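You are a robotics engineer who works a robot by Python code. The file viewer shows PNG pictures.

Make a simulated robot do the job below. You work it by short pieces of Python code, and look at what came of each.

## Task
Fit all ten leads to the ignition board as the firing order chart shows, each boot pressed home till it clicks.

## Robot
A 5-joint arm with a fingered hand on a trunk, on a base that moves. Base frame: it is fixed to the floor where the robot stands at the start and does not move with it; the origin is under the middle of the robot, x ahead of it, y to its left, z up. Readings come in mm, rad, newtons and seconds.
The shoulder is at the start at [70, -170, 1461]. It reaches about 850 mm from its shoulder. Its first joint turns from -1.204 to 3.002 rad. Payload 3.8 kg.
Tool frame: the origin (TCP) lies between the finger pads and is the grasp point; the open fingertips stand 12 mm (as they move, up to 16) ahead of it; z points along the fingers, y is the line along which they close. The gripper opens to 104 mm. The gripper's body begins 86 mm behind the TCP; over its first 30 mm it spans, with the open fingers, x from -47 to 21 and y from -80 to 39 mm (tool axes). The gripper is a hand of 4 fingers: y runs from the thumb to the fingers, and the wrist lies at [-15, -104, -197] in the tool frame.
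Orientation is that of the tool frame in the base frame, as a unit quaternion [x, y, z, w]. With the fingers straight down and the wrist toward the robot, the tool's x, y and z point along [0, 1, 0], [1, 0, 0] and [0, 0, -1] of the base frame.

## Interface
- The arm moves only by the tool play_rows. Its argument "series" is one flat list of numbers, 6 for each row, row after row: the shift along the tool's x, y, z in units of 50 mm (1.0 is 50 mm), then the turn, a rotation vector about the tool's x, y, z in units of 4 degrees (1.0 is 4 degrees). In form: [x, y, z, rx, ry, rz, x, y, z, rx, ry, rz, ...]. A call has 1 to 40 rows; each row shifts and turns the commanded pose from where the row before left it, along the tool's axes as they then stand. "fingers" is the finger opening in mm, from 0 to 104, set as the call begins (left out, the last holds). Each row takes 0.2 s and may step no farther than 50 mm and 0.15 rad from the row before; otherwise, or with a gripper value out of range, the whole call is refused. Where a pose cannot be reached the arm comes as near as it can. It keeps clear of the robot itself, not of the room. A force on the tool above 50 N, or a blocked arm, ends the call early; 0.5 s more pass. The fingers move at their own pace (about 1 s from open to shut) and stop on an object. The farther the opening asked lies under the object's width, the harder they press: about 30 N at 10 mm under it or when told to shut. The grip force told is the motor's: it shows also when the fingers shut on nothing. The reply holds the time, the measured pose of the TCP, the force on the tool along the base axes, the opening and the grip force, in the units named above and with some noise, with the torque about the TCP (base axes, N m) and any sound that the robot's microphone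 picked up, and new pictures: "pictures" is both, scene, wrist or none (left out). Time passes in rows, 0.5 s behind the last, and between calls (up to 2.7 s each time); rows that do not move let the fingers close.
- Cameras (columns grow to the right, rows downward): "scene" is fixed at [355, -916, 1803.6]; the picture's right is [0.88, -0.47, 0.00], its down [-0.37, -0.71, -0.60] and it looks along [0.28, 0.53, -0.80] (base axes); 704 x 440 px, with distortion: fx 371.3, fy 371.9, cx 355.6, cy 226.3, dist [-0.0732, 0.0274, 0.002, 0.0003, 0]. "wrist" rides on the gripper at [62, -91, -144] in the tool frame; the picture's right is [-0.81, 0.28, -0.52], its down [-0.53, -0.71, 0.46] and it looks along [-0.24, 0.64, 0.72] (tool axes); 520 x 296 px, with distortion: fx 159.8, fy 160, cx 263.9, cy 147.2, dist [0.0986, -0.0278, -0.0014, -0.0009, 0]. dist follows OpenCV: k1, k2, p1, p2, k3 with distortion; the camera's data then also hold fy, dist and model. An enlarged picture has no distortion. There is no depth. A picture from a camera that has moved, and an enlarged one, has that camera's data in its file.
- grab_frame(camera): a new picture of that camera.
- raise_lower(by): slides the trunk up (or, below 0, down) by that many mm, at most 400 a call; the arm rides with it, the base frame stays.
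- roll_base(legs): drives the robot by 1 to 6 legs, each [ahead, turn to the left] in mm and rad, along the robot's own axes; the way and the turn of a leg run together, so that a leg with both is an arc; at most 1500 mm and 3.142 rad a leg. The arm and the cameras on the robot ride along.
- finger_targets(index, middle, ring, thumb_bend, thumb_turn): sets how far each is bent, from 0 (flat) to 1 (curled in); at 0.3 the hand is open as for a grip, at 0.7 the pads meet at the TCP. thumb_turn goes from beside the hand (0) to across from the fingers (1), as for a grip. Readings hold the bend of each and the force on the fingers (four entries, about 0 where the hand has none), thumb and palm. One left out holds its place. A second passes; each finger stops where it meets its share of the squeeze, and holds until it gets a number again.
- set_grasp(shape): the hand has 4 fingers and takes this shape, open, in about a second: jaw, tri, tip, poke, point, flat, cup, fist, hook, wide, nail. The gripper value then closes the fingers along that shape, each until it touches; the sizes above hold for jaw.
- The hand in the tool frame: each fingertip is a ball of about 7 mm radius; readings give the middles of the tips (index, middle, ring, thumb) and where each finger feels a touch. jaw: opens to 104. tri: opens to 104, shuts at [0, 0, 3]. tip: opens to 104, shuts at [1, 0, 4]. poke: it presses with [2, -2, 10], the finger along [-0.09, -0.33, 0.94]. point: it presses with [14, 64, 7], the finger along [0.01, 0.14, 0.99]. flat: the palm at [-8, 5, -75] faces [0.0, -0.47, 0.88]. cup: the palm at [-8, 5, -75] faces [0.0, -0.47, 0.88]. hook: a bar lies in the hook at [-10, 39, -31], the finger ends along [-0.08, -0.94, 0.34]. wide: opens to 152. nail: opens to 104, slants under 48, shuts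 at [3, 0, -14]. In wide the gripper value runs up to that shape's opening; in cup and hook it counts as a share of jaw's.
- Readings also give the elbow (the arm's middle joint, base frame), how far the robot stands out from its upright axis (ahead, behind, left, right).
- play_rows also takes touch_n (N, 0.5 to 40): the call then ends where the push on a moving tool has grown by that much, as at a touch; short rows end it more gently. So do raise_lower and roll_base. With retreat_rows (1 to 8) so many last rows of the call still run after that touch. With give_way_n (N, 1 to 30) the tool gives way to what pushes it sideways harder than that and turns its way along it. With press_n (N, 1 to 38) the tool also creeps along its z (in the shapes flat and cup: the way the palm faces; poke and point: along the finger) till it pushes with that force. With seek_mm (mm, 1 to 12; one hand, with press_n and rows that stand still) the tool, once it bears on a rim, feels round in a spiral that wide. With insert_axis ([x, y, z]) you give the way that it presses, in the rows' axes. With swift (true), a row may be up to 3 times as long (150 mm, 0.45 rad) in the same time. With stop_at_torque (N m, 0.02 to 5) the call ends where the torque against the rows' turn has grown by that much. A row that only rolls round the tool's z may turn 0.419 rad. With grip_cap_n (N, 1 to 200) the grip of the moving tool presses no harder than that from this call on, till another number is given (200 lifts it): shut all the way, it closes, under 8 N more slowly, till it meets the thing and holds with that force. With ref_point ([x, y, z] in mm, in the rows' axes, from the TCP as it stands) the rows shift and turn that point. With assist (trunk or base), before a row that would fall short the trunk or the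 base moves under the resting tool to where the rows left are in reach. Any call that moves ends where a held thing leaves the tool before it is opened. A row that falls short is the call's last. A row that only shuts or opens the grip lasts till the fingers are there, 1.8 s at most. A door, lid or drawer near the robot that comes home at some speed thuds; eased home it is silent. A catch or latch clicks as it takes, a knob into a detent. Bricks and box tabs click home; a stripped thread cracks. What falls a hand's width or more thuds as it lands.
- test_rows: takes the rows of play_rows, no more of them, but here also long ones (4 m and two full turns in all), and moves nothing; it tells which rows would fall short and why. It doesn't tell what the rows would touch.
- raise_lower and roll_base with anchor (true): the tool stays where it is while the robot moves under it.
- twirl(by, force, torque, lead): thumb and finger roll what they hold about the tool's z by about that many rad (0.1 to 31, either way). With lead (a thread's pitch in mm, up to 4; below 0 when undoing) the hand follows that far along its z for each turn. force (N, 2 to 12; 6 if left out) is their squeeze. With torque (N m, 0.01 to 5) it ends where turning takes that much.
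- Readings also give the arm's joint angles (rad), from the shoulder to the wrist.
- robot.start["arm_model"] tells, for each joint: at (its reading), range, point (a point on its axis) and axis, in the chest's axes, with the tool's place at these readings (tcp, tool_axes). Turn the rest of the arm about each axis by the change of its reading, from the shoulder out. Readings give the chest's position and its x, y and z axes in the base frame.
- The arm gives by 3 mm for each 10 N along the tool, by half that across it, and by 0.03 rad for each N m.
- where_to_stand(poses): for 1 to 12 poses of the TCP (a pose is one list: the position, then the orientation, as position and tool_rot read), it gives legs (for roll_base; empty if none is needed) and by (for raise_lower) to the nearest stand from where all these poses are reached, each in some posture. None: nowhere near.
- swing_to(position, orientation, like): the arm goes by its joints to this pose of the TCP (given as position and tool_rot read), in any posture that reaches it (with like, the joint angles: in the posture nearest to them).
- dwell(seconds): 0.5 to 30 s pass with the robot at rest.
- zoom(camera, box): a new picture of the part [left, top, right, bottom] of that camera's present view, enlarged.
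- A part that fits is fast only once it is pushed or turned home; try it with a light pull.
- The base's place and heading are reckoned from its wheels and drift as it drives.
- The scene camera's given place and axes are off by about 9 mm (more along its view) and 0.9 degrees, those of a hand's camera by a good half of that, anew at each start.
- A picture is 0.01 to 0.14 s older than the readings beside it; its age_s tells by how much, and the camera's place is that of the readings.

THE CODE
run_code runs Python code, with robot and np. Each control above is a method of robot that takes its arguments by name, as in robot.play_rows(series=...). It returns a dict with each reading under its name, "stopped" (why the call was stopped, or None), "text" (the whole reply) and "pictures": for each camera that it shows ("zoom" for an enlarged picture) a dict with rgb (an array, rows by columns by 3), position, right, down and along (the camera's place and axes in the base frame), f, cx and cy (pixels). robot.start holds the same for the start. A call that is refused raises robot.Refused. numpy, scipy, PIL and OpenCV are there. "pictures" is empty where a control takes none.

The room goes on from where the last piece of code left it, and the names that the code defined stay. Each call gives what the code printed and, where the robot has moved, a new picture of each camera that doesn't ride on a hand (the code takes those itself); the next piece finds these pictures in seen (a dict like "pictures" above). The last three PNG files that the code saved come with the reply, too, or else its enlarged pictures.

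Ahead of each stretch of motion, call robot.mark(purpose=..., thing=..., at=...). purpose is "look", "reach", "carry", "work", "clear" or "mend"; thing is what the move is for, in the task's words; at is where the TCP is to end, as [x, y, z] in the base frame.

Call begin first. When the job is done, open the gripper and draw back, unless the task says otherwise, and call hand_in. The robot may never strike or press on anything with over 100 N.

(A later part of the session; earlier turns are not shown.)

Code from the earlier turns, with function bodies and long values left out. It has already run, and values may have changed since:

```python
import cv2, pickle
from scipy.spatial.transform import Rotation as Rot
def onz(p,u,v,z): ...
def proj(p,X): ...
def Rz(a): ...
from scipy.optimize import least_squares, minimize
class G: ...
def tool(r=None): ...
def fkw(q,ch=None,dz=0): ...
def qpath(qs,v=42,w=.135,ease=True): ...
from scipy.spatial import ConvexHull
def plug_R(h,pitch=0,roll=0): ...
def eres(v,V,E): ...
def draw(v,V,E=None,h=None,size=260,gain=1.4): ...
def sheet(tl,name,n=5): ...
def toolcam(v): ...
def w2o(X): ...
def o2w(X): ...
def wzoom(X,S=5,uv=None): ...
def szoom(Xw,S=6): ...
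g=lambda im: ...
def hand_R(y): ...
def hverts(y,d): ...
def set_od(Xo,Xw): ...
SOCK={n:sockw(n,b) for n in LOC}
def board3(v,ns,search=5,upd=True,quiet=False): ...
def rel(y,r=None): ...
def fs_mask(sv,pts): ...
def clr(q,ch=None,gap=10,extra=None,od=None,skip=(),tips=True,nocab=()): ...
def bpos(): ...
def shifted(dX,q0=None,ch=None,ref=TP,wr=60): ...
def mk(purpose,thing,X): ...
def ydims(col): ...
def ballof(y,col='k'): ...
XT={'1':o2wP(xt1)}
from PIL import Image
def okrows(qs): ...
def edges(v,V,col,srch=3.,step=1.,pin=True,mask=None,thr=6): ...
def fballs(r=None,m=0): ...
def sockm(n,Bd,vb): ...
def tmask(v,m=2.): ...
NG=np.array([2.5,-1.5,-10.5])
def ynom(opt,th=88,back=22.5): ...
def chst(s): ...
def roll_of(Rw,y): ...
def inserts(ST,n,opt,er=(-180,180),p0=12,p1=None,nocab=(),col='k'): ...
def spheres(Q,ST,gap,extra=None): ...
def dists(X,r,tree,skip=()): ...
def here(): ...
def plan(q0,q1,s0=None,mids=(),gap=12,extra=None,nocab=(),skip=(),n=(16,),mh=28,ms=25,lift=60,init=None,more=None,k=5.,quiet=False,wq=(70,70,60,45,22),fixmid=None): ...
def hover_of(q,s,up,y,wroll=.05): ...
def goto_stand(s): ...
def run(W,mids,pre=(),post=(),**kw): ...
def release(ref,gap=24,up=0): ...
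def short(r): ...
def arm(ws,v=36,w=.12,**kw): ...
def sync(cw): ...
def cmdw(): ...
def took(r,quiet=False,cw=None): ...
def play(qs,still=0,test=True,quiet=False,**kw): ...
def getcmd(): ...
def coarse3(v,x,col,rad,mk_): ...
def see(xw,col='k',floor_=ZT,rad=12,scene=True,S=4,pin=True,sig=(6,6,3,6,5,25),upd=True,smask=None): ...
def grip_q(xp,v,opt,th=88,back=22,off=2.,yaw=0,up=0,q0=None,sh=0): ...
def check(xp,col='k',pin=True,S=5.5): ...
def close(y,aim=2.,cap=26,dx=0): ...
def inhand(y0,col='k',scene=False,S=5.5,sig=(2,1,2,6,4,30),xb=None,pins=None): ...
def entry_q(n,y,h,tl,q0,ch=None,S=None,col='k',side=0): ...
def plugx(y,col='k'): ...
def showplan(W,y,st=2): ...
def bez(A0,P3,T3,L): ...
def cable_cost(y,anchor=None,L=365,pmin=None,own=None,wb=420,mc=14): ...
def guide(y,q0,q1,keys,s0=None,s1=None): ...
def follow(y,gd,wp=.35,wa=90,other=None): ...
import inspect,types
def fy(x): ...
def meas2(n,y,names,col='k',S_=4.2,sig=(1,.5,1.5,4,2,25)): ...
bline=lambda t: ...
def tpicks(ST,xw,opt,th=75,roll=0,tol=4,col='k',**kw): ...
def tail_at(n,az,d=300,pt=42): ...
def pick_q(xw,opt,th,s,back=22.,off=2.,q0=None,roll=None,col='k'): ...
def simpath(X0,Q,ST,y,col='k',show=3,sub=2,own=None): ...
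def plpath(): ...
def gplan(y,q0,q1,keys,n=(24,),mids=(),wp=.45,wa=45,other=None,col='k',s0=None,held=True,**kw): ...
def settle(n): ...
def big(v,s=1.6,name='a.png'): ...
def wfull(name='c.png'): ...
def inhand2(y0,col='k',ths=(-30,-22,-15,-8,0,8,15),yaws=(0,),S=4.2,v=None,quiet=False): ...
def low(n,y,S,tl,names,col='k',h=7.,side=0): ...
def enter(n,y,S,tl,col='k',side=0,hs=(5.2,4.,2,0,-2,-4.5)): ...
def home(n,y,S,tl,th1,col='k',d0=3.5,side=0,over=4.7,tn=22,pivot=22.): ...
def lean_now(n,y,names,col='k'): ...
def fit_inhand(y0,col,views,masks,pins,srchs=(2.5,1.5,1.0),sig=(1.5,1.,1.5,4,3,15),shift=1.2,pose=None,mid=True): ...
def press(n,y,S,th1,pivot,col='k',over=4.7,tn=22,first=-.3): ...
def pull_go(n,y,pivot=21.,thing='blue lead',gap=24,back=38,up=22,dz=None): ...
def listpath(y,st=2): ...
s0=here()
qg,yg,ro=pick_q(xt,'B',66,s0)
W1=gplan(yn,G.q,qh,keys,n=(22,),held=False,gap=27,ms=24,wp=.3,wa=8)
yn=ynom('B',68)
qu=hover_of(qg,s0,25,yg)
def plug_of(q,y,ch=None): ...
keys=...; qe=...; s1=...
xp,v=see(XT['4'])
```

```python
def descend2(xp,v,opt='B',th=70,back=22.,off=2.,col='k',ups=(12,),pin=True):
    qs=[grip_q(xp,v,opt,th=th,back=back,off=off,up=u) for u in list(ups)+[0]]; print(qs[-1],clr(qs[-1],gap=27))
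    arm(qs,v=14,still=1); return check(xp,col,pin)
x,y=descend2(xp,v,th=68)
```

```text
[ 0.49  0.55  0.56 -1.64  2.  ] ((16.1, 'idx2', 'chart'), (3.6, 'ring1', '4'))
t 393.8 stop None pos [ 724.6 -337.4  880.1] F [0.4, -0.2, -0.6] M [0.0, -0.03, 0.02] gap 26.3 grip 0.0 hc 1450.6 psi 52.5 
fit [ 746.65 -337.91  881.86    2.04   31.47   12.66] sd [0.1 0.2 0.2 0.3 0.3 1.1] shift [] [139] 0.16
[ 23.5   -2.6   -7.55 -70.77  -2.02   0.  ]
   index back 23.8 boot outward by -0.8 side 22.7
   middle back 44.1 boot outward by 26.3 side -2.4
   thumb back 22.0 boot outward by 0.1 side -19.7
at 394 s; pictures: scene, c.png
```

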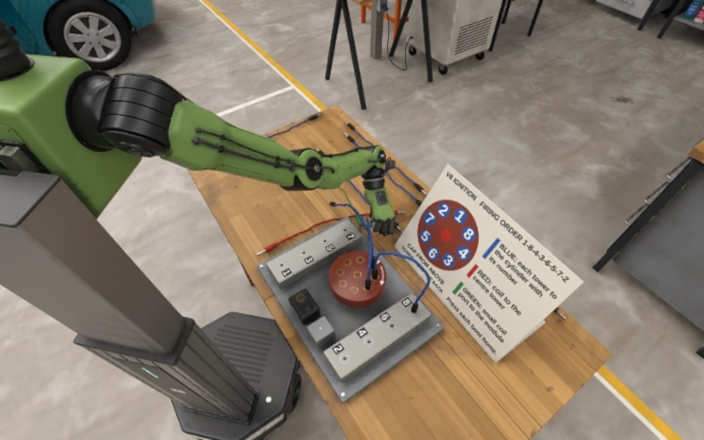

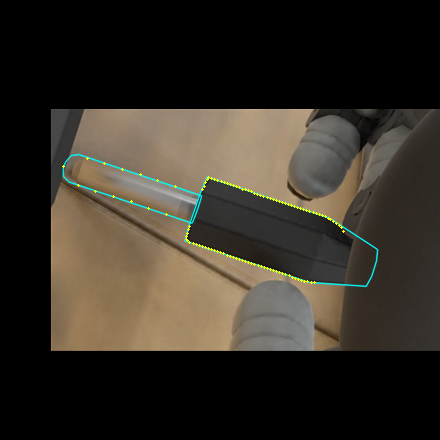

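```python
close(y,aim=1.)
y=inhand2(ynom('B',70),ths=(-6,0,6)); rel(y)
s0=here(); s1=np.r_[bpos(),25,s0[3]]; I=inserts(np.array([s1]),'c4','B',p0=20,p1=22)[0]; qe,e=entry_q('c4',y,24,0,I[0]['q'],ch=chst(s1),S=SOCK['c4']); qu=shifted(np.array([-2,0,25.]),ref=NG)
keys=[([745,-315,1000],25,40),([690,-285,1085],65,45),([590,-280,1105],105,50),([505,-400,1100],150,58),([465,-520,1050],190,70),([490,-615,1000],215,80)]
W=gplan(y,qu,qe,keys,n=(13,14),mids=[s1],wp=.3,wa=30,nocab=('4',),other=cable_cost(y,SOCK['T4'],own='4')); listpath(y,3); print(e,{k_:v_.round().min() for k_,v_ in G.cinfo.items()})
print(okrows(qpath([qu]+list(W[0]),v=30,w=.11)[:40]))
```

```text
t 395.3 stop None pos [ 723.1 -337.7  880.8] F [0.4, -0.2, 0.8] M [0.02, 0.0, 0.0] gap 9.4 grip 26.0 hc 1450.6 psi 52.5 {'mean force': [0.18, 0.13, 0.0], 'touch': [[4.8, 6.0, -9.9], None, None, [6.4, -9.2, -11.2]]}
   [20.9, 0.0, 0.0, 0.0, 21.5, 0.0] [[4.0, 11.6, -14.1], [-8.8, -3.0, -51.6], [-24.9, -7.2, -59.9], [3.1, -14.3, -15.1]] [[4.8, 6.0, -9.9], None, None, [6.4, -9.2, -11.2]]
in hand [ 23.4  -1.9  -2.6 -65.8  -2.1  -0.2] ([92], 0.14)
   index back 22.9 boot outward by 2.5 side 12.6
   middle back 49.4 boot outward by 31.5 side -3.0
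   thumb back 23.2 boot outward by 3.1 side -13.3
cost 34946 hard 32 idx2 @1 soft 50 th1 @7 top 1085 len 739
[  52. 1451.] [ 751. -338.  905.    1.   37.] [ 0.43  0.56  0.74 -1.79  2.  ] e -178
[  52. 1451.] [ 756. -314.  977.   36.   38.] [ 0.17  0.66  1.37 -1.89  1.56] e -144
[  52. 1451.] [ 725. -293. 1043.   62.   37.] [-0.09  0.79  1.89 -1.85  1.35] e -112
[  52. 1451.] [ 665. -263. 1075.   91.   39.] [-0.37  0.95  2.25 -1.63  1.2 ] e -77
[  52. 1451.] [ 586. -205. 1078.  136.   42.] [-0.62  1.12  2.39 -1.1   0.92] e -33
[  47. 1451.] [ 565. -220. 1080.  147.   42.] [-0.67  1.17  2.39 -0.84  0.78] e -20
[  40. 1451.] [ 570. -280. 1080.  140.   42.] [-0.67  1.17  2.39 -0.84  0.78] e -27
[  32. 1451.] [ 567. -340. 1080.  133.   42.] [-0.67  1.17  2.39 -0.84  0.78] e -34
[  25. 1451.] [ 557. -399. 1080.  125.   42.] [-0.67  1.17  2.39 -0.84  0.78] e -42
[  25. 1451.] [ 514. -369. 1063.  165.   55.] [-0.82  1.3   2.17  0.08  0.2 ] e 11
[  25. 1451.] [ 475. -423. 1050.  166.   69.] [-0.97  1.32  1.84  0.82 -0.3 ] e 37
[  25. 1451.] [ 461. -517. 1027.  135.   79.] [-1.04  1.22  1.53  1.2  -0.62] e 39
[  25. 1451.] [ 489. -603.  994.  106.   87.] [-0.95  1.11  1.24  1.28 -0.68] e 31
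21.18942571492677 {'E': np.float64(0.0), 'hand': np.float64(16.0), 'obst': np.float64(42.0)}
True
at 395 s; pictures: scene, a.png
```

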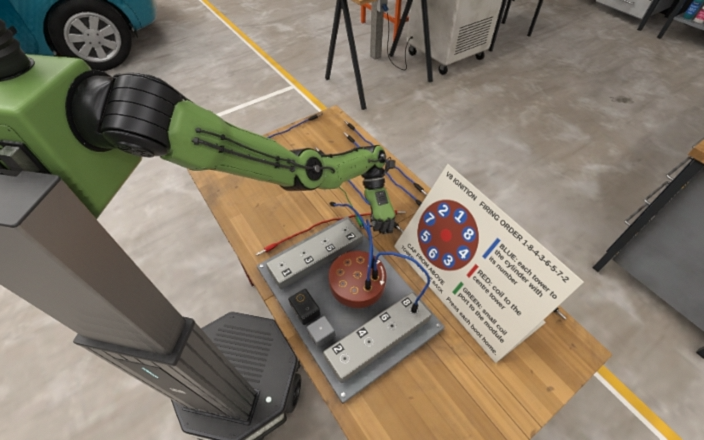

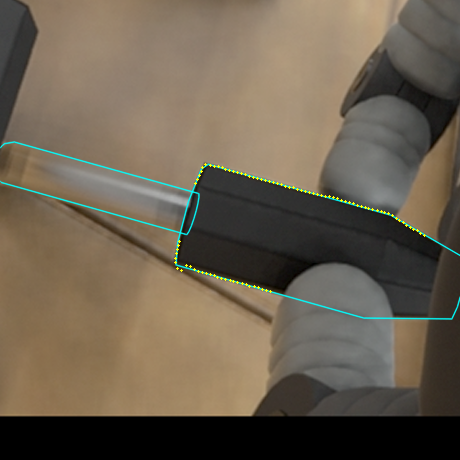

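```python
mk('carry','free end of the blue lead from tower 4 to cylinder 4',fkw(qe,chst(s1))[0])
arm([qu]+list(W[0]),v=32,w=.125); goto_stand(s1)
print(G.last['finger forces'],here()); big(szoom(np.array([590,-450,1020]),3.5)); wfull()
```

```text
t 400.8 stop None pos [ 571.1 -190.  1085.7] F [-0.2, -3.9, -1.4] M [0.12, 0.04, -0.11] gap 7.7 grip 26.3 hc 1449.8 psi 52.5 {'touch': [[4.3, 6.4, -8.9], None, None, [1.8, -9.0, -10.8]]}
t 402.8 stop None pos [ 568.2 -418.5 1085.5] F [-0.4, 0.3, 0.1] M [-0.02, 0.03, 0.01] gap 7.7 grip 26.4 hc 1450.0 psi 25.0 {'touch': [[1.3, 5.4, -8.9], None, None, [2.9, -9.0, -11.9]]}
[22.9, 0.0, 0.1, 0.0, 23.6, 0.1] [ 103.91 -290.29   25.04 1450.  ]
at 403 s; pictures: scene, a.png, c.png
```

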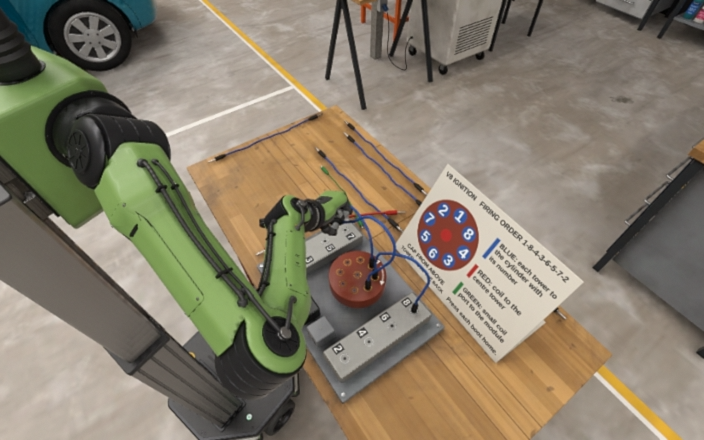

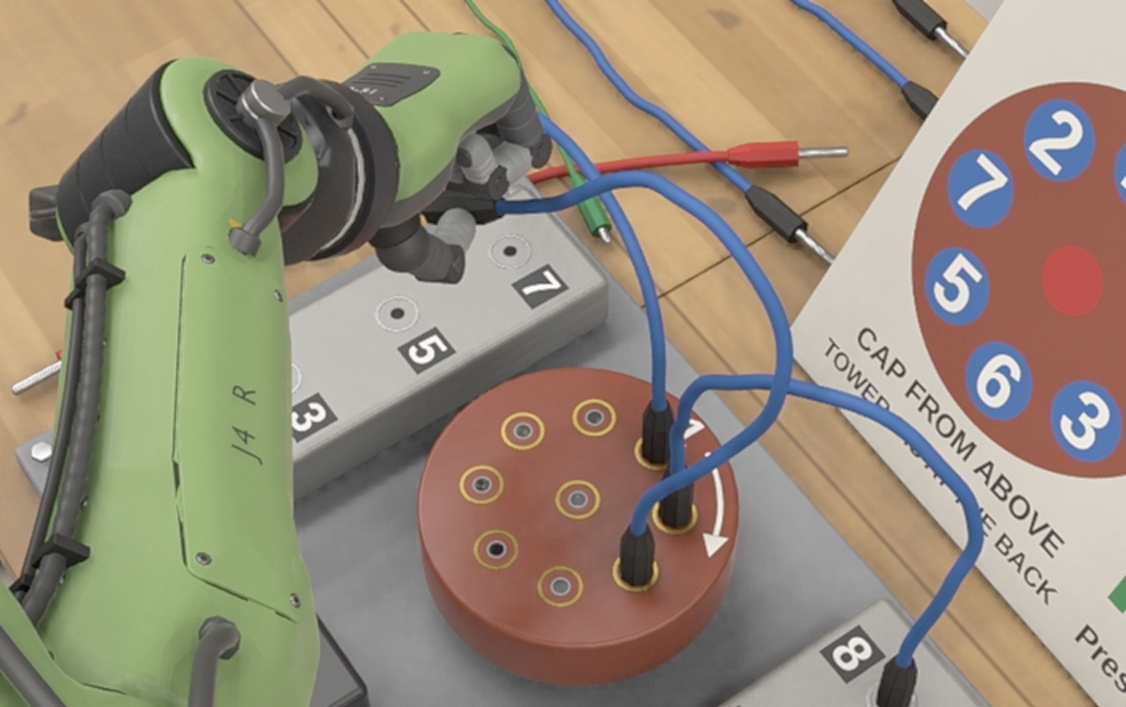

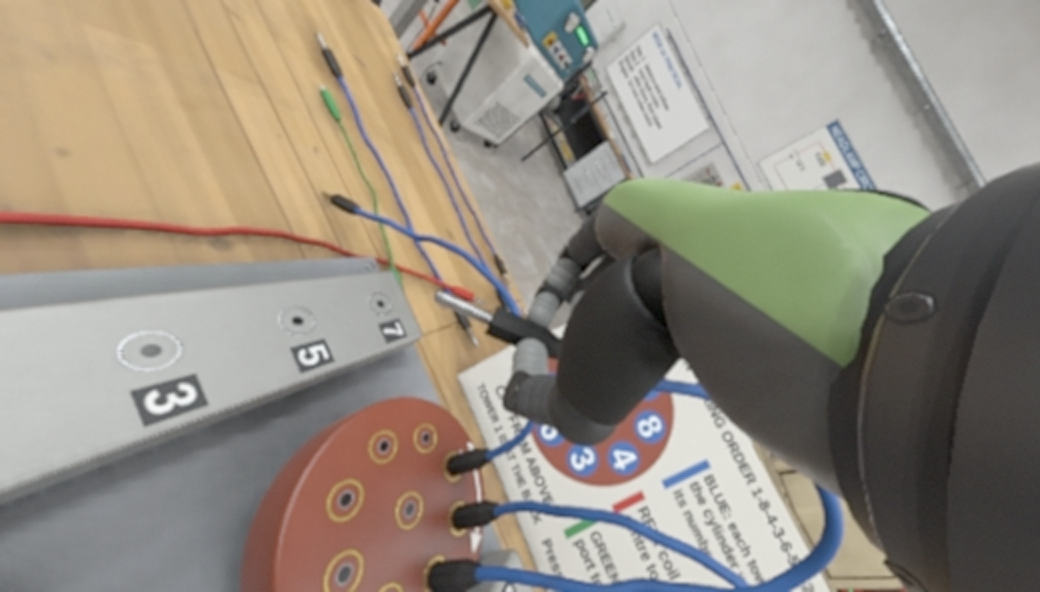

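```python
_cc=cable_cost
def cable_cost(y,anchor=None,L=365,**kw):
    f=_cc(y,anchor,L,**kw); rear=y[:3]-40*hand_R(y)[:,0]
    def f2(p,R,t): return np.c_[f(p,R,t),np.maximum(np.linalg.norm(p+R@rear-anchor-[0,0,70],axis=1)-(L-85),0)*4]
    return f2
y=inhand2(y,ths=(-20,-12,-6,0,6)); rel(y)
TL=min(0,round(-y[3]*-1+70)) if False else -max(0,round(-y[3]-70)); qe,e=entry_q('c4',y,24,TL,qe); print(TL,e)
keys=[([490,-440,1065],160,62),([468,-530,1035],170,74),([490,-612,998],190,84)]
W=gplan(y,G.q,qe,keys,n=(16,),wp=.3,wa=20,nocab=('4',),other=cable_cost(y,SOCK['T4'],own='4')); listpath(y,3); print({k_:v_.round().min() for k_,v_ in G.cinfo.items()})
assert G.pl['hard']>15 and G.pl['soft']>10
arm(list(W[0]),v=30,w=.12,still=1)
y=inhand2(y,ths=(-14,-7,0,7)); y,S=meas2('c4',y,['c4','c6']); big(G.vb,2.4,'b.png'); big(szoom(np.array([570,-580,1020]),3.5),1.6,'c.png')
```

```text
in hand [ 24.2  -0.8  -5.6 -74.9   1.4  -2.7] ([85], 0.15)
   index back 21.5 boot outward by 1.8 side 11.8
   middle back 45.0 boot outward by 42.0 side 0.0
   thumb back 23.1 boot outward by 4.2 side -12.5
-5 23.58114486915158
cost 14210 hard 29 plug @15 soft 64 elbow @1 top 1086 len 378
[  25. 1450.] [ 556. -396. 1083.  124.   32.] [-0.67  1.16  2.4  -0.85  0.77] e -42
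[  25. 1450.] [ 515. -386. 1047.  179.   56.] [-0.85  1.26  2.18 -0.01 -0.07] e 13
[  25. 1450.] [ 479. -426. 1034. -176.   74.] [-0.98  1.24  1.88  0.7  -0.57] e 37
[  25. 1450.] [ 459. -500. 1025.  128.   85.] [-1.03  1.14  1.59  1.13 -0.87] e 42
[  25. 1450.] [ 469. -576. 1005.   33.   87.] [-0.99  1.07  1.32  1.3  -0.95] e 40
[  25. 1450.] [ 510. -630.  980. -125.   87.] [-0.85  1.03  1.12  1.27 -0.8 ] e 29
{'E': np.float64(0.0), 'hand': np.float64(38.0), 'obst': np.float64(91.0)}
t 408.3 stop None pos [ 532.6 -642.6  992. ] F [0.1, 0.8, 0.5] M [0.01, -0.03, -0.02] gap 7.7 grip 25.6 hc 1450.2 psi 25.1 {'touch': [[1.0, 6.0, -8.9], None, None, [2.2, -9.3, -10.9]]}
in hand [ 22.9  -0.8  -3.4 -70.1   1.   -3.8] ([92], 0.15)
board [-0.7 -1.7  1.7 -0.1  0.7 -1. ] [('c4', 3377, 0.0), ('c6', 1346, 0.1)]
y [ 23.   -0.9  -3.5 -70.6   0.8  -3.8] [92] 0.15 ball-S [ 3.   4.4 22.5] dir [-0.01 -0.02 -1.  ]
at 408 s; pictures: scene, a.png, b.png, c.png
```

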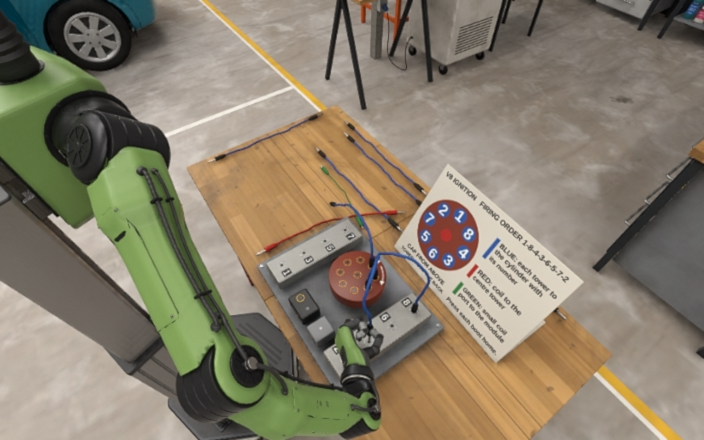

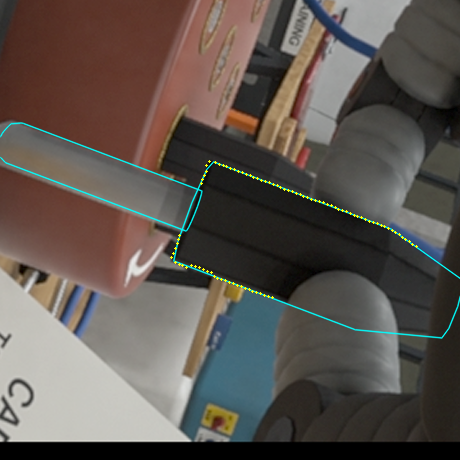

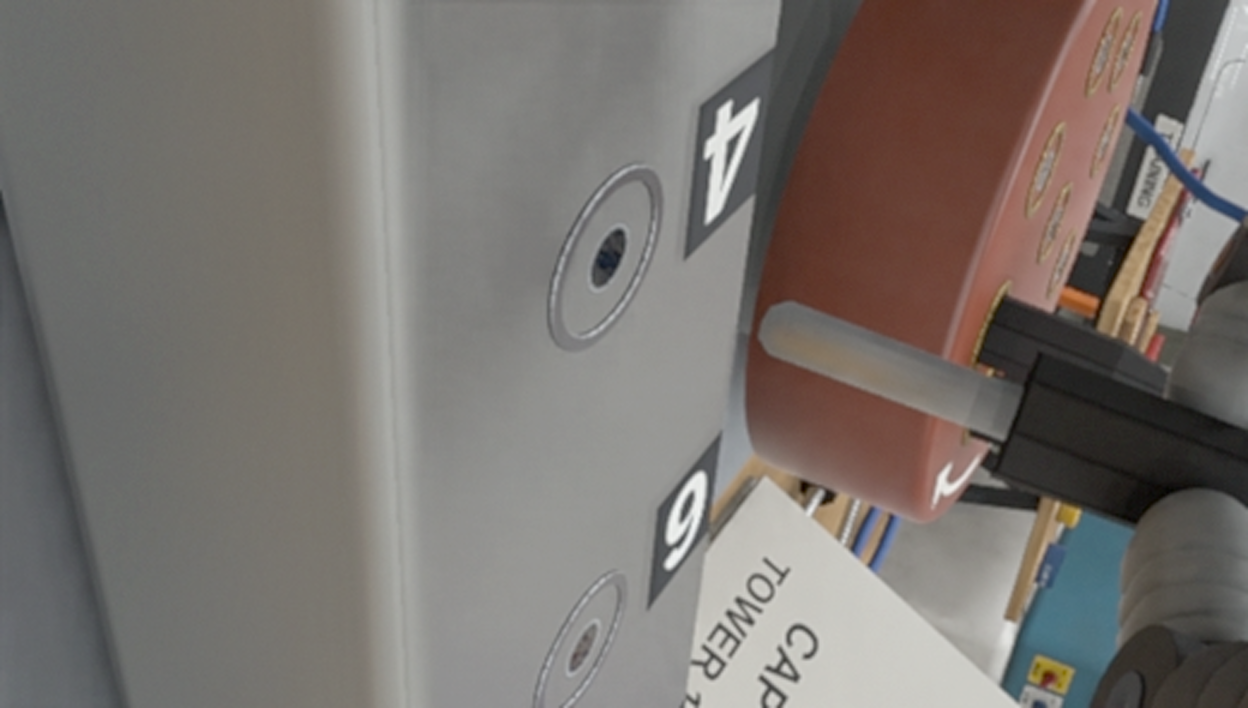

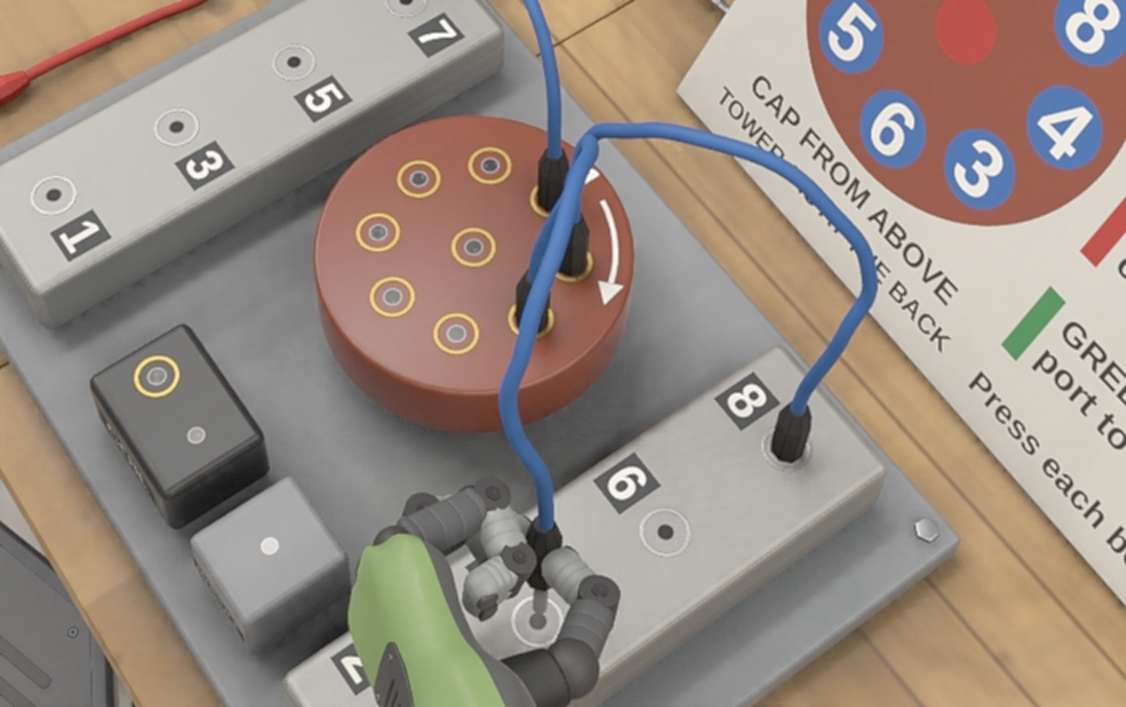

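```python
def scheck(n,y,S,col='k',name='c.png',s=3.,fit=True):
    """the held plug, placed relative to the socket as the wrist camera has it, drawn into the scene zoom"""
    pm,Rm=cmdw(); B=Rz(G.od[2]/1000); V=(hverts(y,ydims(col))@Rm.T+pm-S)@B.T+SOCK[n]; sv=szoom(SOCK[n]+[0,0,30],6); im=cv2.resize(g(sv['rgb']),None,fx=s,fy=s,interpolation=cv2.INTER_CUBIC)
    for P in (V[:24],V[24:]): U=proj(sv,P)*s+(s-1)/2; cv2.polylines(im,[U[ConvexHull(U).vertices].astype(np.int32)],True,(0,255,255),1)
    u=proj(sv,SOCK[n])*s+1; cv2.circle(im,(int(u[0]),int(u[1])),2,(0,255,0),-1); c=(proj(sv,SOCK[n]+[0,0,30])*s).astype(int)
    Image.fromarray(im[max(c[1]-330,0):c[1]+330,max(c[0]-400,0):c[0]+400]).save(name)
TL=0; y,S=low('c4',y,S,TL,['c4','c6']); scheck('c4',y,S)
```

```text
e 19 ((48.9, 'idx2', 'bankR'), (104.7, 'idx1', '4'))
t 409.5 stop None pos [ 530.3 -648.7  975.5] F [0.0, 0.1, -0.8] M [0.03, -0.01, 0.02] gap 7.7 grip 26.4 hc 1450.2 psi 25.1 {'touch': [[1.1, 6.1, -9.3], None, None, [2.2, -8.9, -12.5]]}
board [-12.  -18.2   8.7  -0.5  13.7  -2.6] [('c4', 1131, 0.1), ('c6', 225, 11.2)]
y [ 23.5  -0.8  -4.4 -72.3   1.7  -1.9] [77] 0.17 ball-S [13.4 16.2  0.8] dir [-0.03  0.01 -1.  ]
at 410 s; pictures: scene, a.png, b.png, c.png
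```

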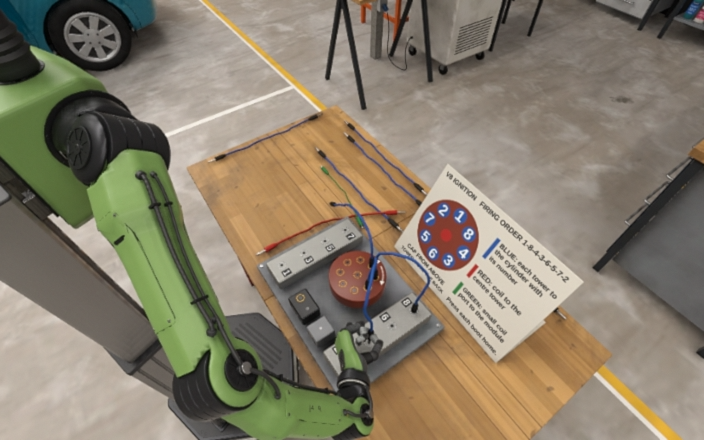

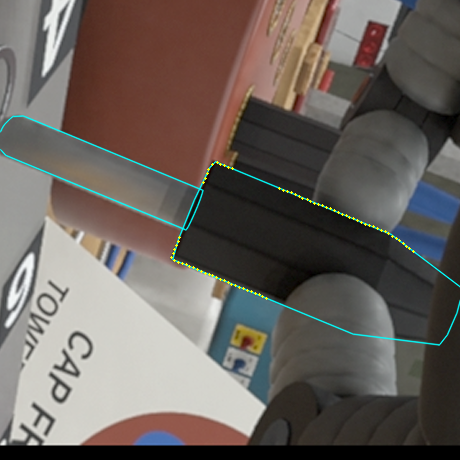

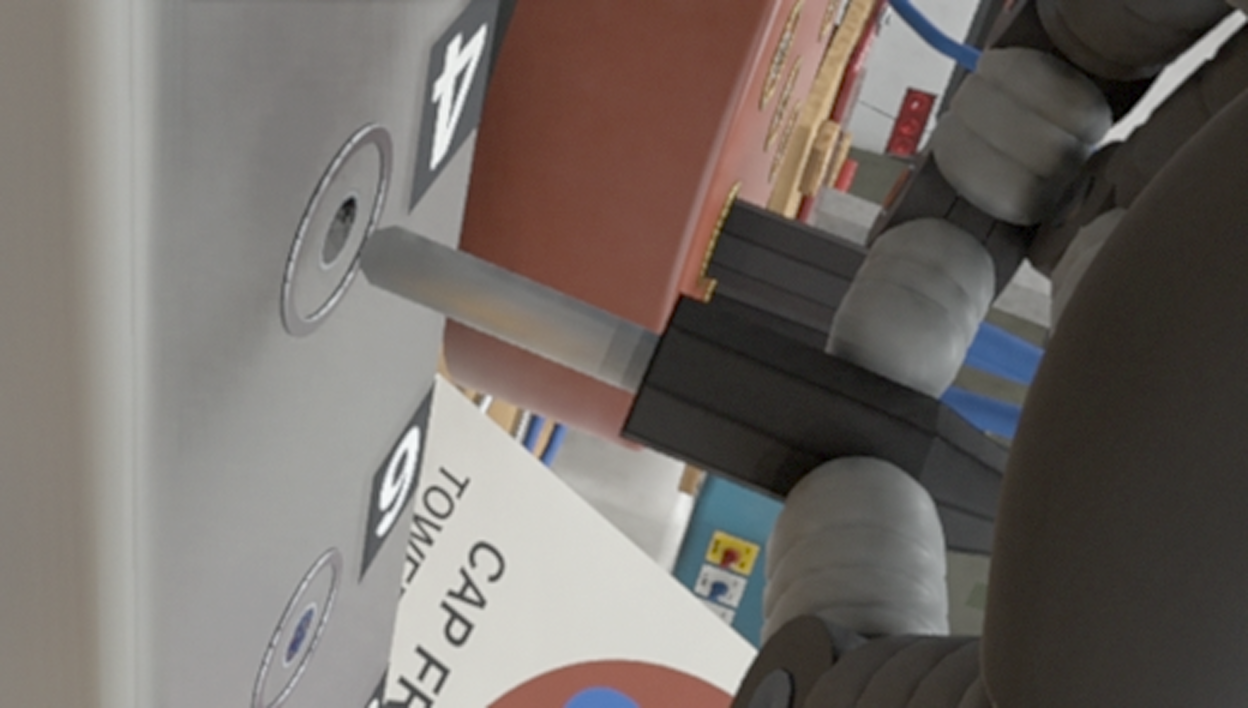

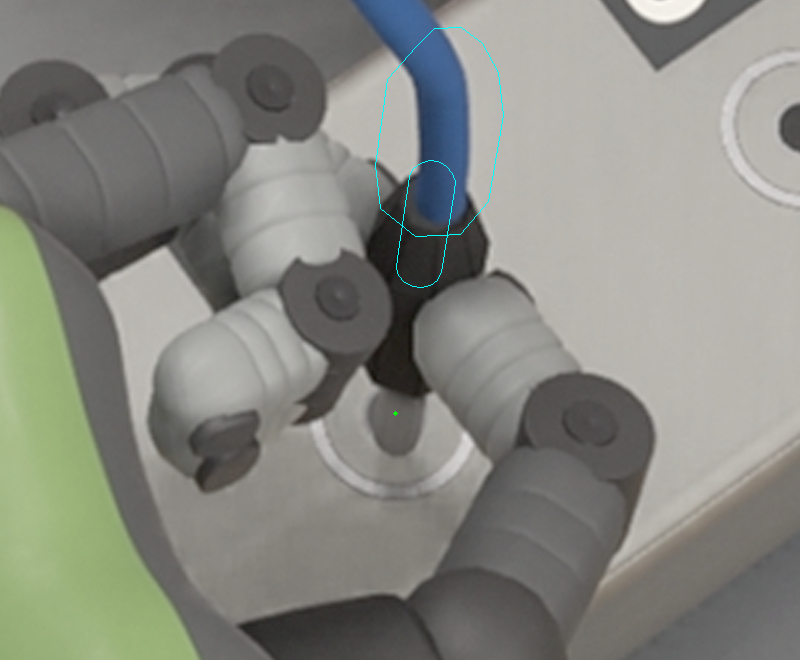

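```python
print(G.od); G.od=G.od+[-12,-18.2,0] if False else G.od
Xb=G.Bd['c4']; set_od(Xb+[12,18.2,0],SOCK['c4']); print(G.od)
vb=wzoom(w2o(SOCK['c4'])*.6+w2o(SOCK['c6'])*.4,3.6); Bd,xb=board3(vb,['c4','c6'],search=7,upd=False); S=sockm('c4',Bd,vb); pm,Rm=cmdw(); print((pm+Rm@ballof(y)[0]-S).round(1), toolcam(vb)[0]-pm)
im=cv2.resize(g(vb['rgb']),None,fx=2.4,fy=2.4,interpolation=cv2.INTER_CUBIC)
for n in Bd:
    if (Bd[n]-vb['position'])@vb['along']>30:
        u=proj(vb,Bd[n])*2.4+.7; cv2.circle(im,(int(u[0]),int(u[1])),3,(0,255,255),-1)
Image.fromarray(im).save('a.png'); print({n:SOCK[n] for n in ('c2','c4','c6','c8')})
```

```text
[-0.22  8.74 28.29]
[5.33 5.14 1.6 ]
board [-5.3 -6.2  4.7 -0.4  6.4 -2.4] [('c4', 1252, 0.1), ('c6', 880, 0.2)]
[6.7 4.2 5. ] [ 1.79 -0.51  1.  ]
{'c2': array([ 456.55, -653.53,  920.08]), 'c4': array([ 525.98, -644.65,  920.08]), 'c6': array([ 595.42, -635.76,  920.08]), 'c8': array([ 664.85, -626.87,  920.08])}
at 410 s; pictures: a.png
```

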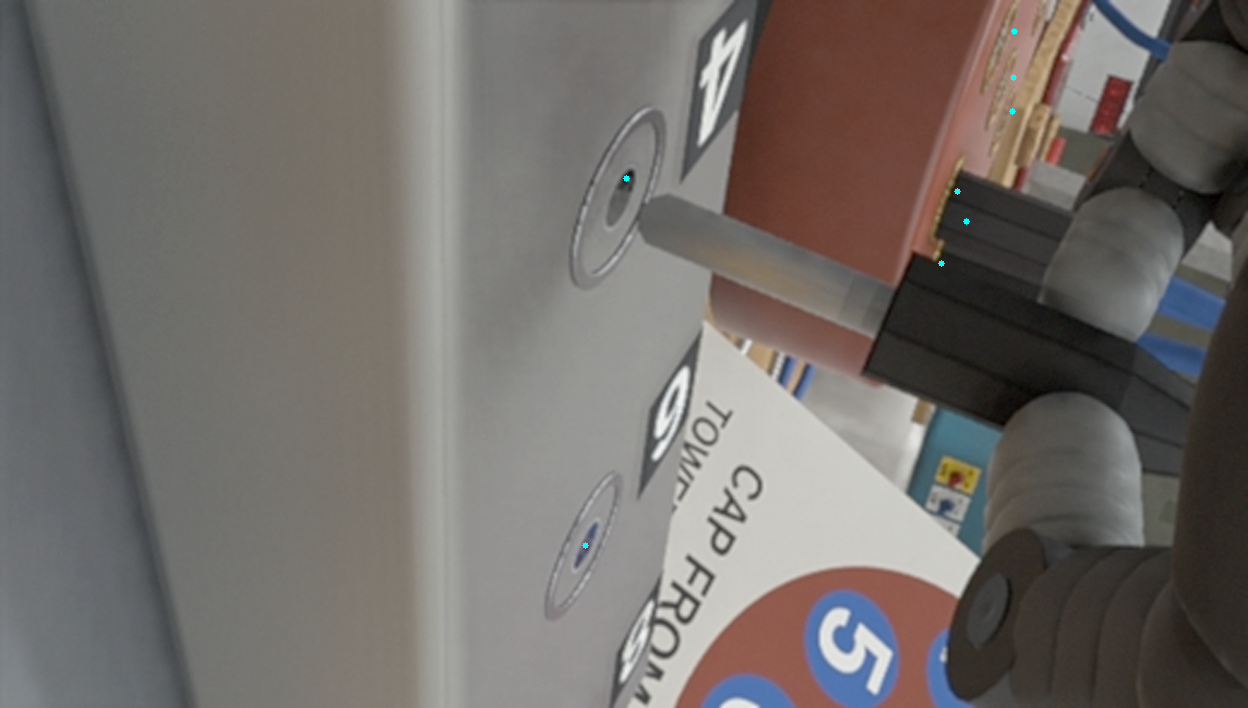

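```python
def ring_prof(v,X,rmax=14):
    img=cv2.GaussianBlur(v['rgb'].astype(np.float32),(0,0),.6); rr=np.arange(1,rmax,.15); aa=np.linspace(0,2*np.pi,72,endpoint=False)
    O=np.stack([np.outer(rr,np.cos(aa)),np.outer(rr,np.sin(aa)),np.zeros((len(rr),72))],-1); q=proj(v,O+X).astype(np.float32); P=cv2.remap(img,q[...,0],q[...,1],cv2.INTER_LINEAR)
    gr=np.median(np.linalg.norm(np.gradient(P,axis=0),axis=2),1); return [(round(rr[i],2),round(float(gr[i]),1)) for i in range(1,len(rr)-1) if gr[i]>gr[i-1] and gr[i]>gr[i+1] and gr[i]>.25*gr.max()]
for n in ('c6','c5','T6','coil','coilS','mod'): print(n,ring_prof(szoom(SOCK[n],6),SOCK[n]))
```

```text
c6 [(np.float64(3.7), 29.8), (np.float64(9.85), 10.9), (np.float64(11.05), 9.9)]
c5 [(np.float64(3.55), 25.6), (np.float64(9.85), 9.0), (np.float64(11.05), 7.5)]
T6 [(np.float64(3.55), 16.9), (np.float64(4.6), 14.0), (np.float64(8.65), 18.9), (np.float64(10.3), 19.1)]
coil [(np.float64(3.55), 13.8), (np.float64(4.45), 20.4), (np.float64(8.65), 29.7), (np.float64(10.3), 30.1)]
coilS [(np.float64(3.1), 11.0), (np.float64(4.0), 24.0)]
mod [(np.float64(4.0), 22.8)]
at 410 s; pictures: 998_zoom.png, 999_zoom.png, 1000_zoom.png
```

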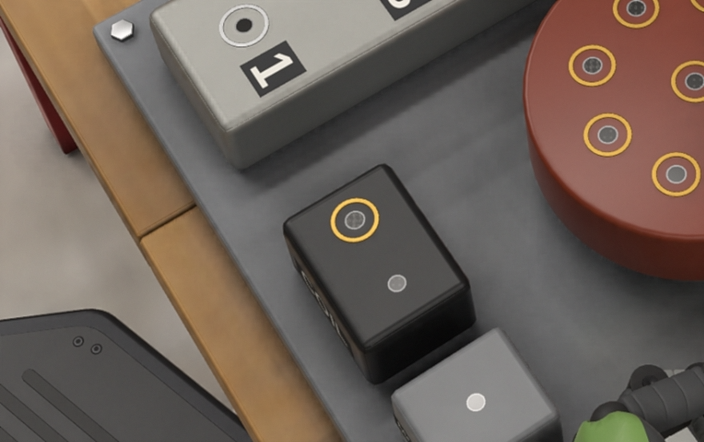

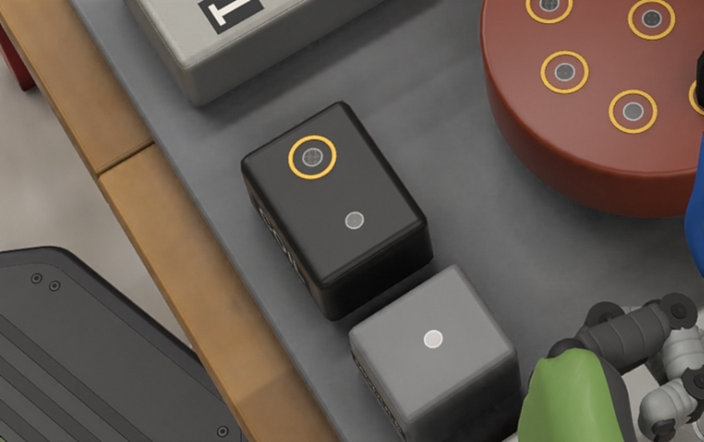

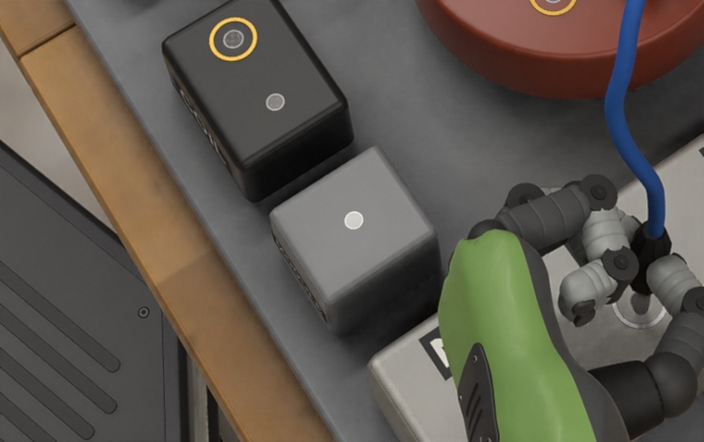

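```python
def radii(n): return (3.1,4.0) if n in('coilS','mod') else ((3.6,9.85,11.05) if (n[0]=='c' and n!='coil') else (3.55,4.5,8.65,10.3))
def ring2(v,X,n,search=5.):
    c=v.setdefault('cache',{})
    if '_gr' not in c:
        I=np.log(cv2.GaussianBlur(v['rgb'].astype(np.float32),(0,0),.7)+25); c['_gr']=(cv2.Sobel(I,cv2.CV_32F,1,0)/8,cv2.Sobel(I,cv2.CV_32F,0,1)/8)
    gx,gy=c['_gr']; aa=np.linspace(0,2*np.pi,80,endpoint=False); rs=radii(n); O=np.stack([np.outer(rs,np.cos(aa)),np.outer(rs,np.sin(aa)),np.zeros((len(rs),80))],-1); U=proj(v,O+X); u0=proj(v,X)
    T=np.roll(U,-1,1)-np.roll(U,1,1); w=np.linalg.norm(T,axis=2); N=np.stack([T[...,1],-T[...,0]],-1)/w[...,None]; w=w/w.sum(); ppm=v['f']/((X-v['position'])@v['along'])
    def sc(d):
        q=((U-u0)*(1+d[2]/100)+u0+d[:2]).astype(np.float32); a=cv2.remap(gx,q[...,0],q[...,1],cv2.INTER_LINEAR)*N[...,:1]+cv2.remap(gy,q[...,0],q[...,1],cv2.INTER_LINEAR)*N[...,1:]
        return -(w*np.sqrt(np.minimum(np.linalg.norm(a,axis=2),.25))).sum()+(d[2]/30)**2*.5
    gs=np.arange(-search*ppm,search*ppm+.1,1.); b=min(((sc(np.array([a,b_,0])),a,b_) for a in gs for b_ in gs)); x0=np.r_[b[1:],0]
    r=minimize(sc,x0,method='Nelder-Mead',options=dict(xatol=.02,fatol=1e-5,initial_simplex=x0+np.array([[0,0,0],[.6,0,0],[0,.6,0],[0,0,1.5]]))); return u0+r.x[:2],r.x[2],-r.fun
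def board3(v,ns,search=5,upd=True,quiet=False,sz=2.):
    U=[];X0=[];S=[]
    for n in ns:
        X=w2o(SOCK[n]); u=proj(v,X)
        if (X-v['position'])@v['along']<30 or not(14<u[0]<v['rgb'].shape[1]-14 and 14<u[1]<v['rgb'].shape[0]-14): continue
        uv,k_,s=ring2(v,X,n,search); U.append(uv); X0.append(X); S.append((n,round(s,2),round(k_,1)))
    U=np.array(U); X0=np.array(X0); c=X0.mean(0); T=lambda x,X:(X-c)@Rot.from_rotvec(x[3:]/1000).as_matrix().T+c+x[:3]; ok=np.ones(len(U),bool)
    for _ in range(len(U)):
        f=lambda x:np.r_[(proj(v,T(x,X0[ok]))-U[ok]).ravel()/.3,x[2]/sz,x[3:]/5,x[:2]/8]
        x=least_squares(f,np.zeros(6),loss='soft_l1').x; r=np.linalg.norm(proj(v,T(x,X0))-U,axis=1)
        if r[ok].max()<1.2 or ok.sum()<3: break
        ok[np.argmax(r*ok)]=False
    if not quiet: print('board',x.round(1),[(*s,round(float(a),1)) for s,a in zip(S,r)])
    out={n:T(x,w2o(SOCK[n])) for n in SOCK}
    if upd and r[ok].max()<1.2 and np.abs(x[:2]).max()<9 and ok.sum()>1: set_od(c+[x[0],x[1],0],o2w(c))
    return out,x
def depth_fix(n,y,S,vb,col='k',name='c.png',rng=8):
    """slide the socket along the wrist camera's ray until the held plug matches the scene picture"""
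    pm,Rm=cmdw(); pc,Rc=toolcam(vb); cam=pm+Rm@(Rc.T@(vb['position']-pc)); rd=(S-cam)/np.linalg.norm(S-cam); B=Rz(G.od[2]/1000); sv=szoom(SOCK[n]+[0,0,30],6); d=ydims(col)
    V0=hverts(y,d)@Rm.T+pm; fb=fballs(m=.5); out=[]
    for t in np.arange(-rng,rng+.1,1.):
        V=(V0-S-t*rd)@B.T+SOCK[n]; m=fs_mask(sv,[(np.array((np.asarray(b[0])-S-t*rd)@B.T+SOCK[n]),b[1]) for b in fb]) if isinstance(fb,list) else fs_mask(sv,np.c_[(fb[:,:3]-S-t*rd)@B.T+SOCK[n],fb[:,3]])
        E=edges(sv,V,col,srch=1.2,step=.5,pin=True,mask=m,thr=4); r=eres(sv,V,E) if len(E) else np.zeros(0); out.append((t,float(np.exp(-(r/.7)**2).sum())))
    o=np.array(out); i=o[:,1].argmax(); w=o[max(i-1,0):i+2]; t=(w[:,0]*w[:,1]**3).sum()/max((w[:,1]**3).sum(),1e-9); print('depth',o[:,1].round().astype(int).tolist(),'t %.1f'%t); S2=S+t*rd; scheck(n,y,S2,col,name); print('ball-S',(pm+Rm@ballof(y,col)[0]-S2).round(1)); return S2
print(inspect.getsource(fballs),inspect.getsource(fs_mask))
vb=wzoom(w2o(SOCK['c4'])*.6+w2o(SOCK['c6'])*.4,3.6); Bd,xb=board3(vb,['c4','c6'],search=6); S=sockm('c4',Bd,vb); pm,Rm=cmdw(); print((pm+Rm@ballof(y)[0]-S).round(1))
S2=depth_fix('c4',y,S,vb)
```

```text
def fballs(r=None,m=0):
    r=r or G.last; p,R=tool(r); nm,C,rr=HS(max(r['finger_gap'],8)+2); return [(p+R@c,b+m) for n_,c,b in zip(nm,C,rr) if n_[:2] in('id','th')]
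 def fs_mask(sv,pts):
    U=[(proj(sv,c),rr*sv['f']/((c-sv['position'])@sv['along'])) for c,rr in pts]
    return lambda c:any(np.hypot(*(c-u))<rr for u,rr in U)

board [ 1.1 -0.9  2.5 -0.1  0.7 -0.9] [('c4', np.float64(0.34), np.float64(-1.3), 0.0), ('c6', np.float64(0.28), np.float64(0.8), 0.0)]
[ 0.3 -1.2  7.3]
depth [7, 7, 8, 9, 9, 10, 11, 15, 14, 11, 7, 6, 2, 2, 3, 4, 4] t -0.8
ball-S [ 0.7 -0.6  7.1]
at 410 s; pictures: c.png
```

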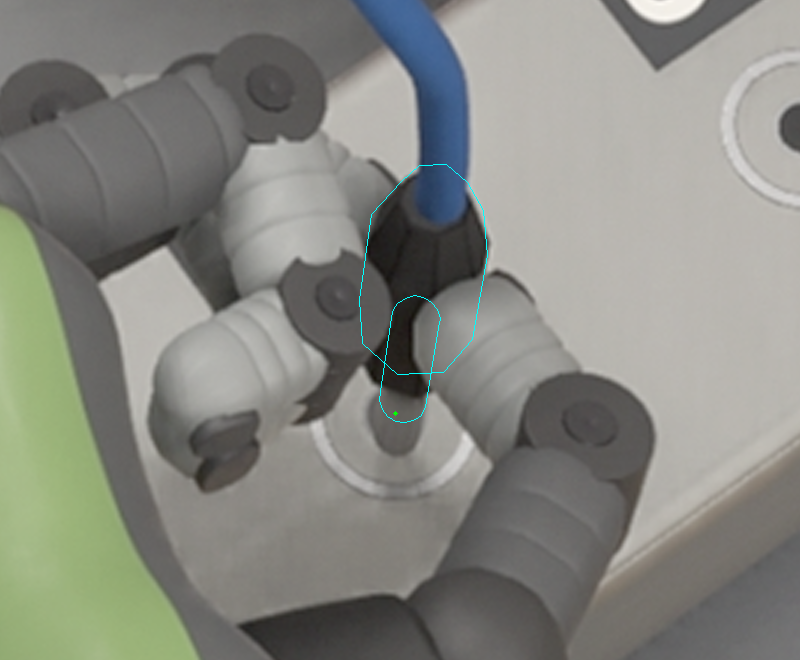

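```python
def stereo(n,y,S,vb,v,col='k',name='c.png',pins=(True,True),reg=None,t0s=(-3,0,3),sd=2.5):
    pm,Rm=cmdw(); pc,Rc=toolcam(vb); cam=pm+Rm@(Rc.T@(vb['position']-pc)); rd=(S-cam)/np.linalg.norm(S-cam); B=Rz(G.od[2]/1000); sv=szoom(SOCK[n]+[0,0,30],6); d=ydims(col)
    D=[]
    for m_ in (reg or [n]): uv,_,s_=ring2(sv,SOCK[m_],m_,2.); D.append(onz(sv,uv[0],uv[1],SOCK[m_][2])-SOCK[m_])
    Sw=SOCK[n]+np.median(D,0); p,R=toolcam(v); ft=np.array(G.last['fingertips']); c=(ft[0]+ft[3])/2+[0,.35,0]; fb=fballs(m=1.); p_,R_=tool(); wm=tmask(v); best=None
    tw=lambda X,x:(X-S-x[6]*rd-x[7:10])@B.T+Sw; VV=lambda x,i:hverts(x[:6],d)@R.T+p if i==0 else tw(hverts(x[:6],d)@Rm.T+pm,x); rt=Rm.T@rd; a0=hand_R(y)[:,0]
    for t0 in t0s:
      for tilt in (-3,0,3):
        y1=y.copy(); a=a0+np.radians(tilt)*(rt-a0*(rt@a0)); a/=np.linalg.norm(a); y1[3]=np.degrees(np.arctan2(-a[0],a[2])); y1[4]=np.degrees(np.arcsin(a[1])); y1[:3]+=22*(a-a0); x=np.r_[y1,t0,0,0,0]
        for srch in (1.8,1.2,.8):
            sm=fs_mask(sv,[(tw(pm+Rm@(R_.T@(b[0]-p_)),x),b[1]) for b in fb]); EE=[edges(v,VV(x,0),col,srch=srch,step=.6,pin=pins[0],mask=wm,thr=4),edges(sv,VV(x,1),col,srch=srch,step=.4,pin=pins[1],mask=sm,thr=4)]
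            f=lambda x:np.r_[eres(v,VV(x,0),EE[0]),eres(sv,VV(x,1),EE[1])*1.5 if len(EE[1]) else []]/1.5
            def gg(x):
                r=f(x); fs=srch/2; a=hand_R(x[:6])[:,0]; return np.r_[np.sign(r)*fs*np.sqrt(np.log1p((r/fs)**2)),(x[:6]-y)/[1,1.5,1.5,5,4,25],x[6]/sd,x[7:]/.25,((x[:3]+a*((c-x[:3])@a))[1]-c[1])/.15]
            x=least_squares(gg,x).x
        r=f(x); sc=np.exp(-(r/.5)**2).sum()-(x[6]/sd)**2
        if best is None or sc>best[0]: best=(sc,x,[len(E) for E in EE],EE)
    sc,x,nn,EE=best; S2=S+x[6]*rd; y2=x[:6]; bl,a=ballof(y2,col); print('stereo y',y2.round(1),'t %.1f'%x[6],x[7:].round(1),nn,round(sc),'ball-S',(pm+Rm@bl-S2).round(1),'dir',(Rm@a).round(2))
    sheet([draw(w,VV(x,i),E,size=520,h=140 if i==0 else 75) for i,(w,E) in enumerate(zip((v,sv),EE))],name); return y2,S2
y2,S2=stereo('c4',y,S,vb,G.v,reg=['c4','c6'])
```

```text
stereo y [ 24.   -1.6  -5.1 -75.   -0.3 -22. ] t 0.6 [-0.  0.  0.] [120, 46] 114 ball-S [-1.5 -3.9  7.4] dir [-0.07 -0.04 -1.  ]
at 410 s; pictures: c.png
```

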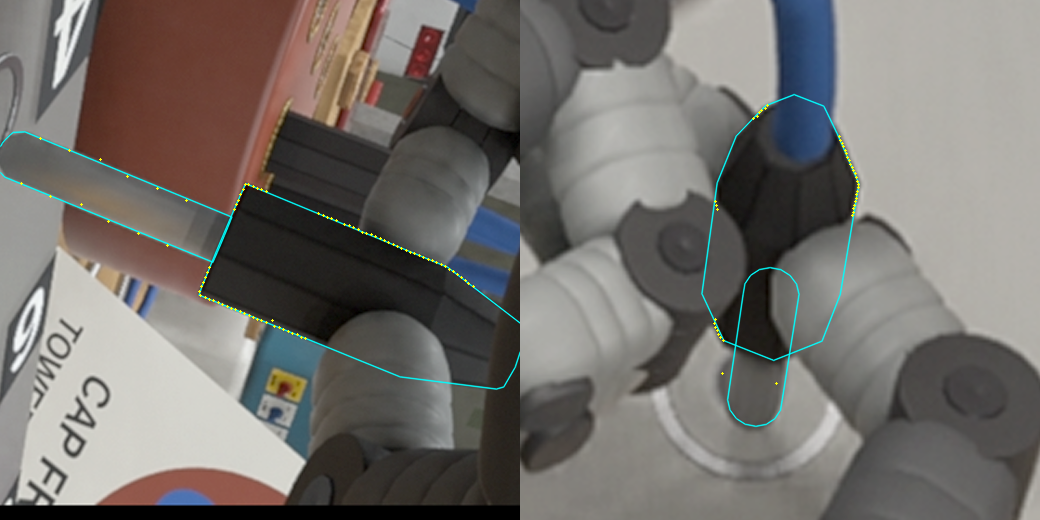

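```python
y,S=y2,S2; TL=-4
mk('work','press the blue lead boot home in cylinder 4',fkw(G.q)[0]-[0,0,35])
r=enter('c4',y,S,TL,hs=(5.6,4.2,2,0,-2,-3.5))
```

```text
t 411.1 stop None pos [ 534.  -644.9  964.6] F [-0.2, -1.4, 1.1] M [-0.02, -0.04, 0.04] gap 7.7 grip 25.4 hc 1450.8 psi 25.1 {'touch': [[0.9, 6.8, -9.3], None, None, [2.6, -9.6, -12.0]]}
ball-S [-0.   0.  -3.5]
at 411 s; pictures: scene, b.png
```

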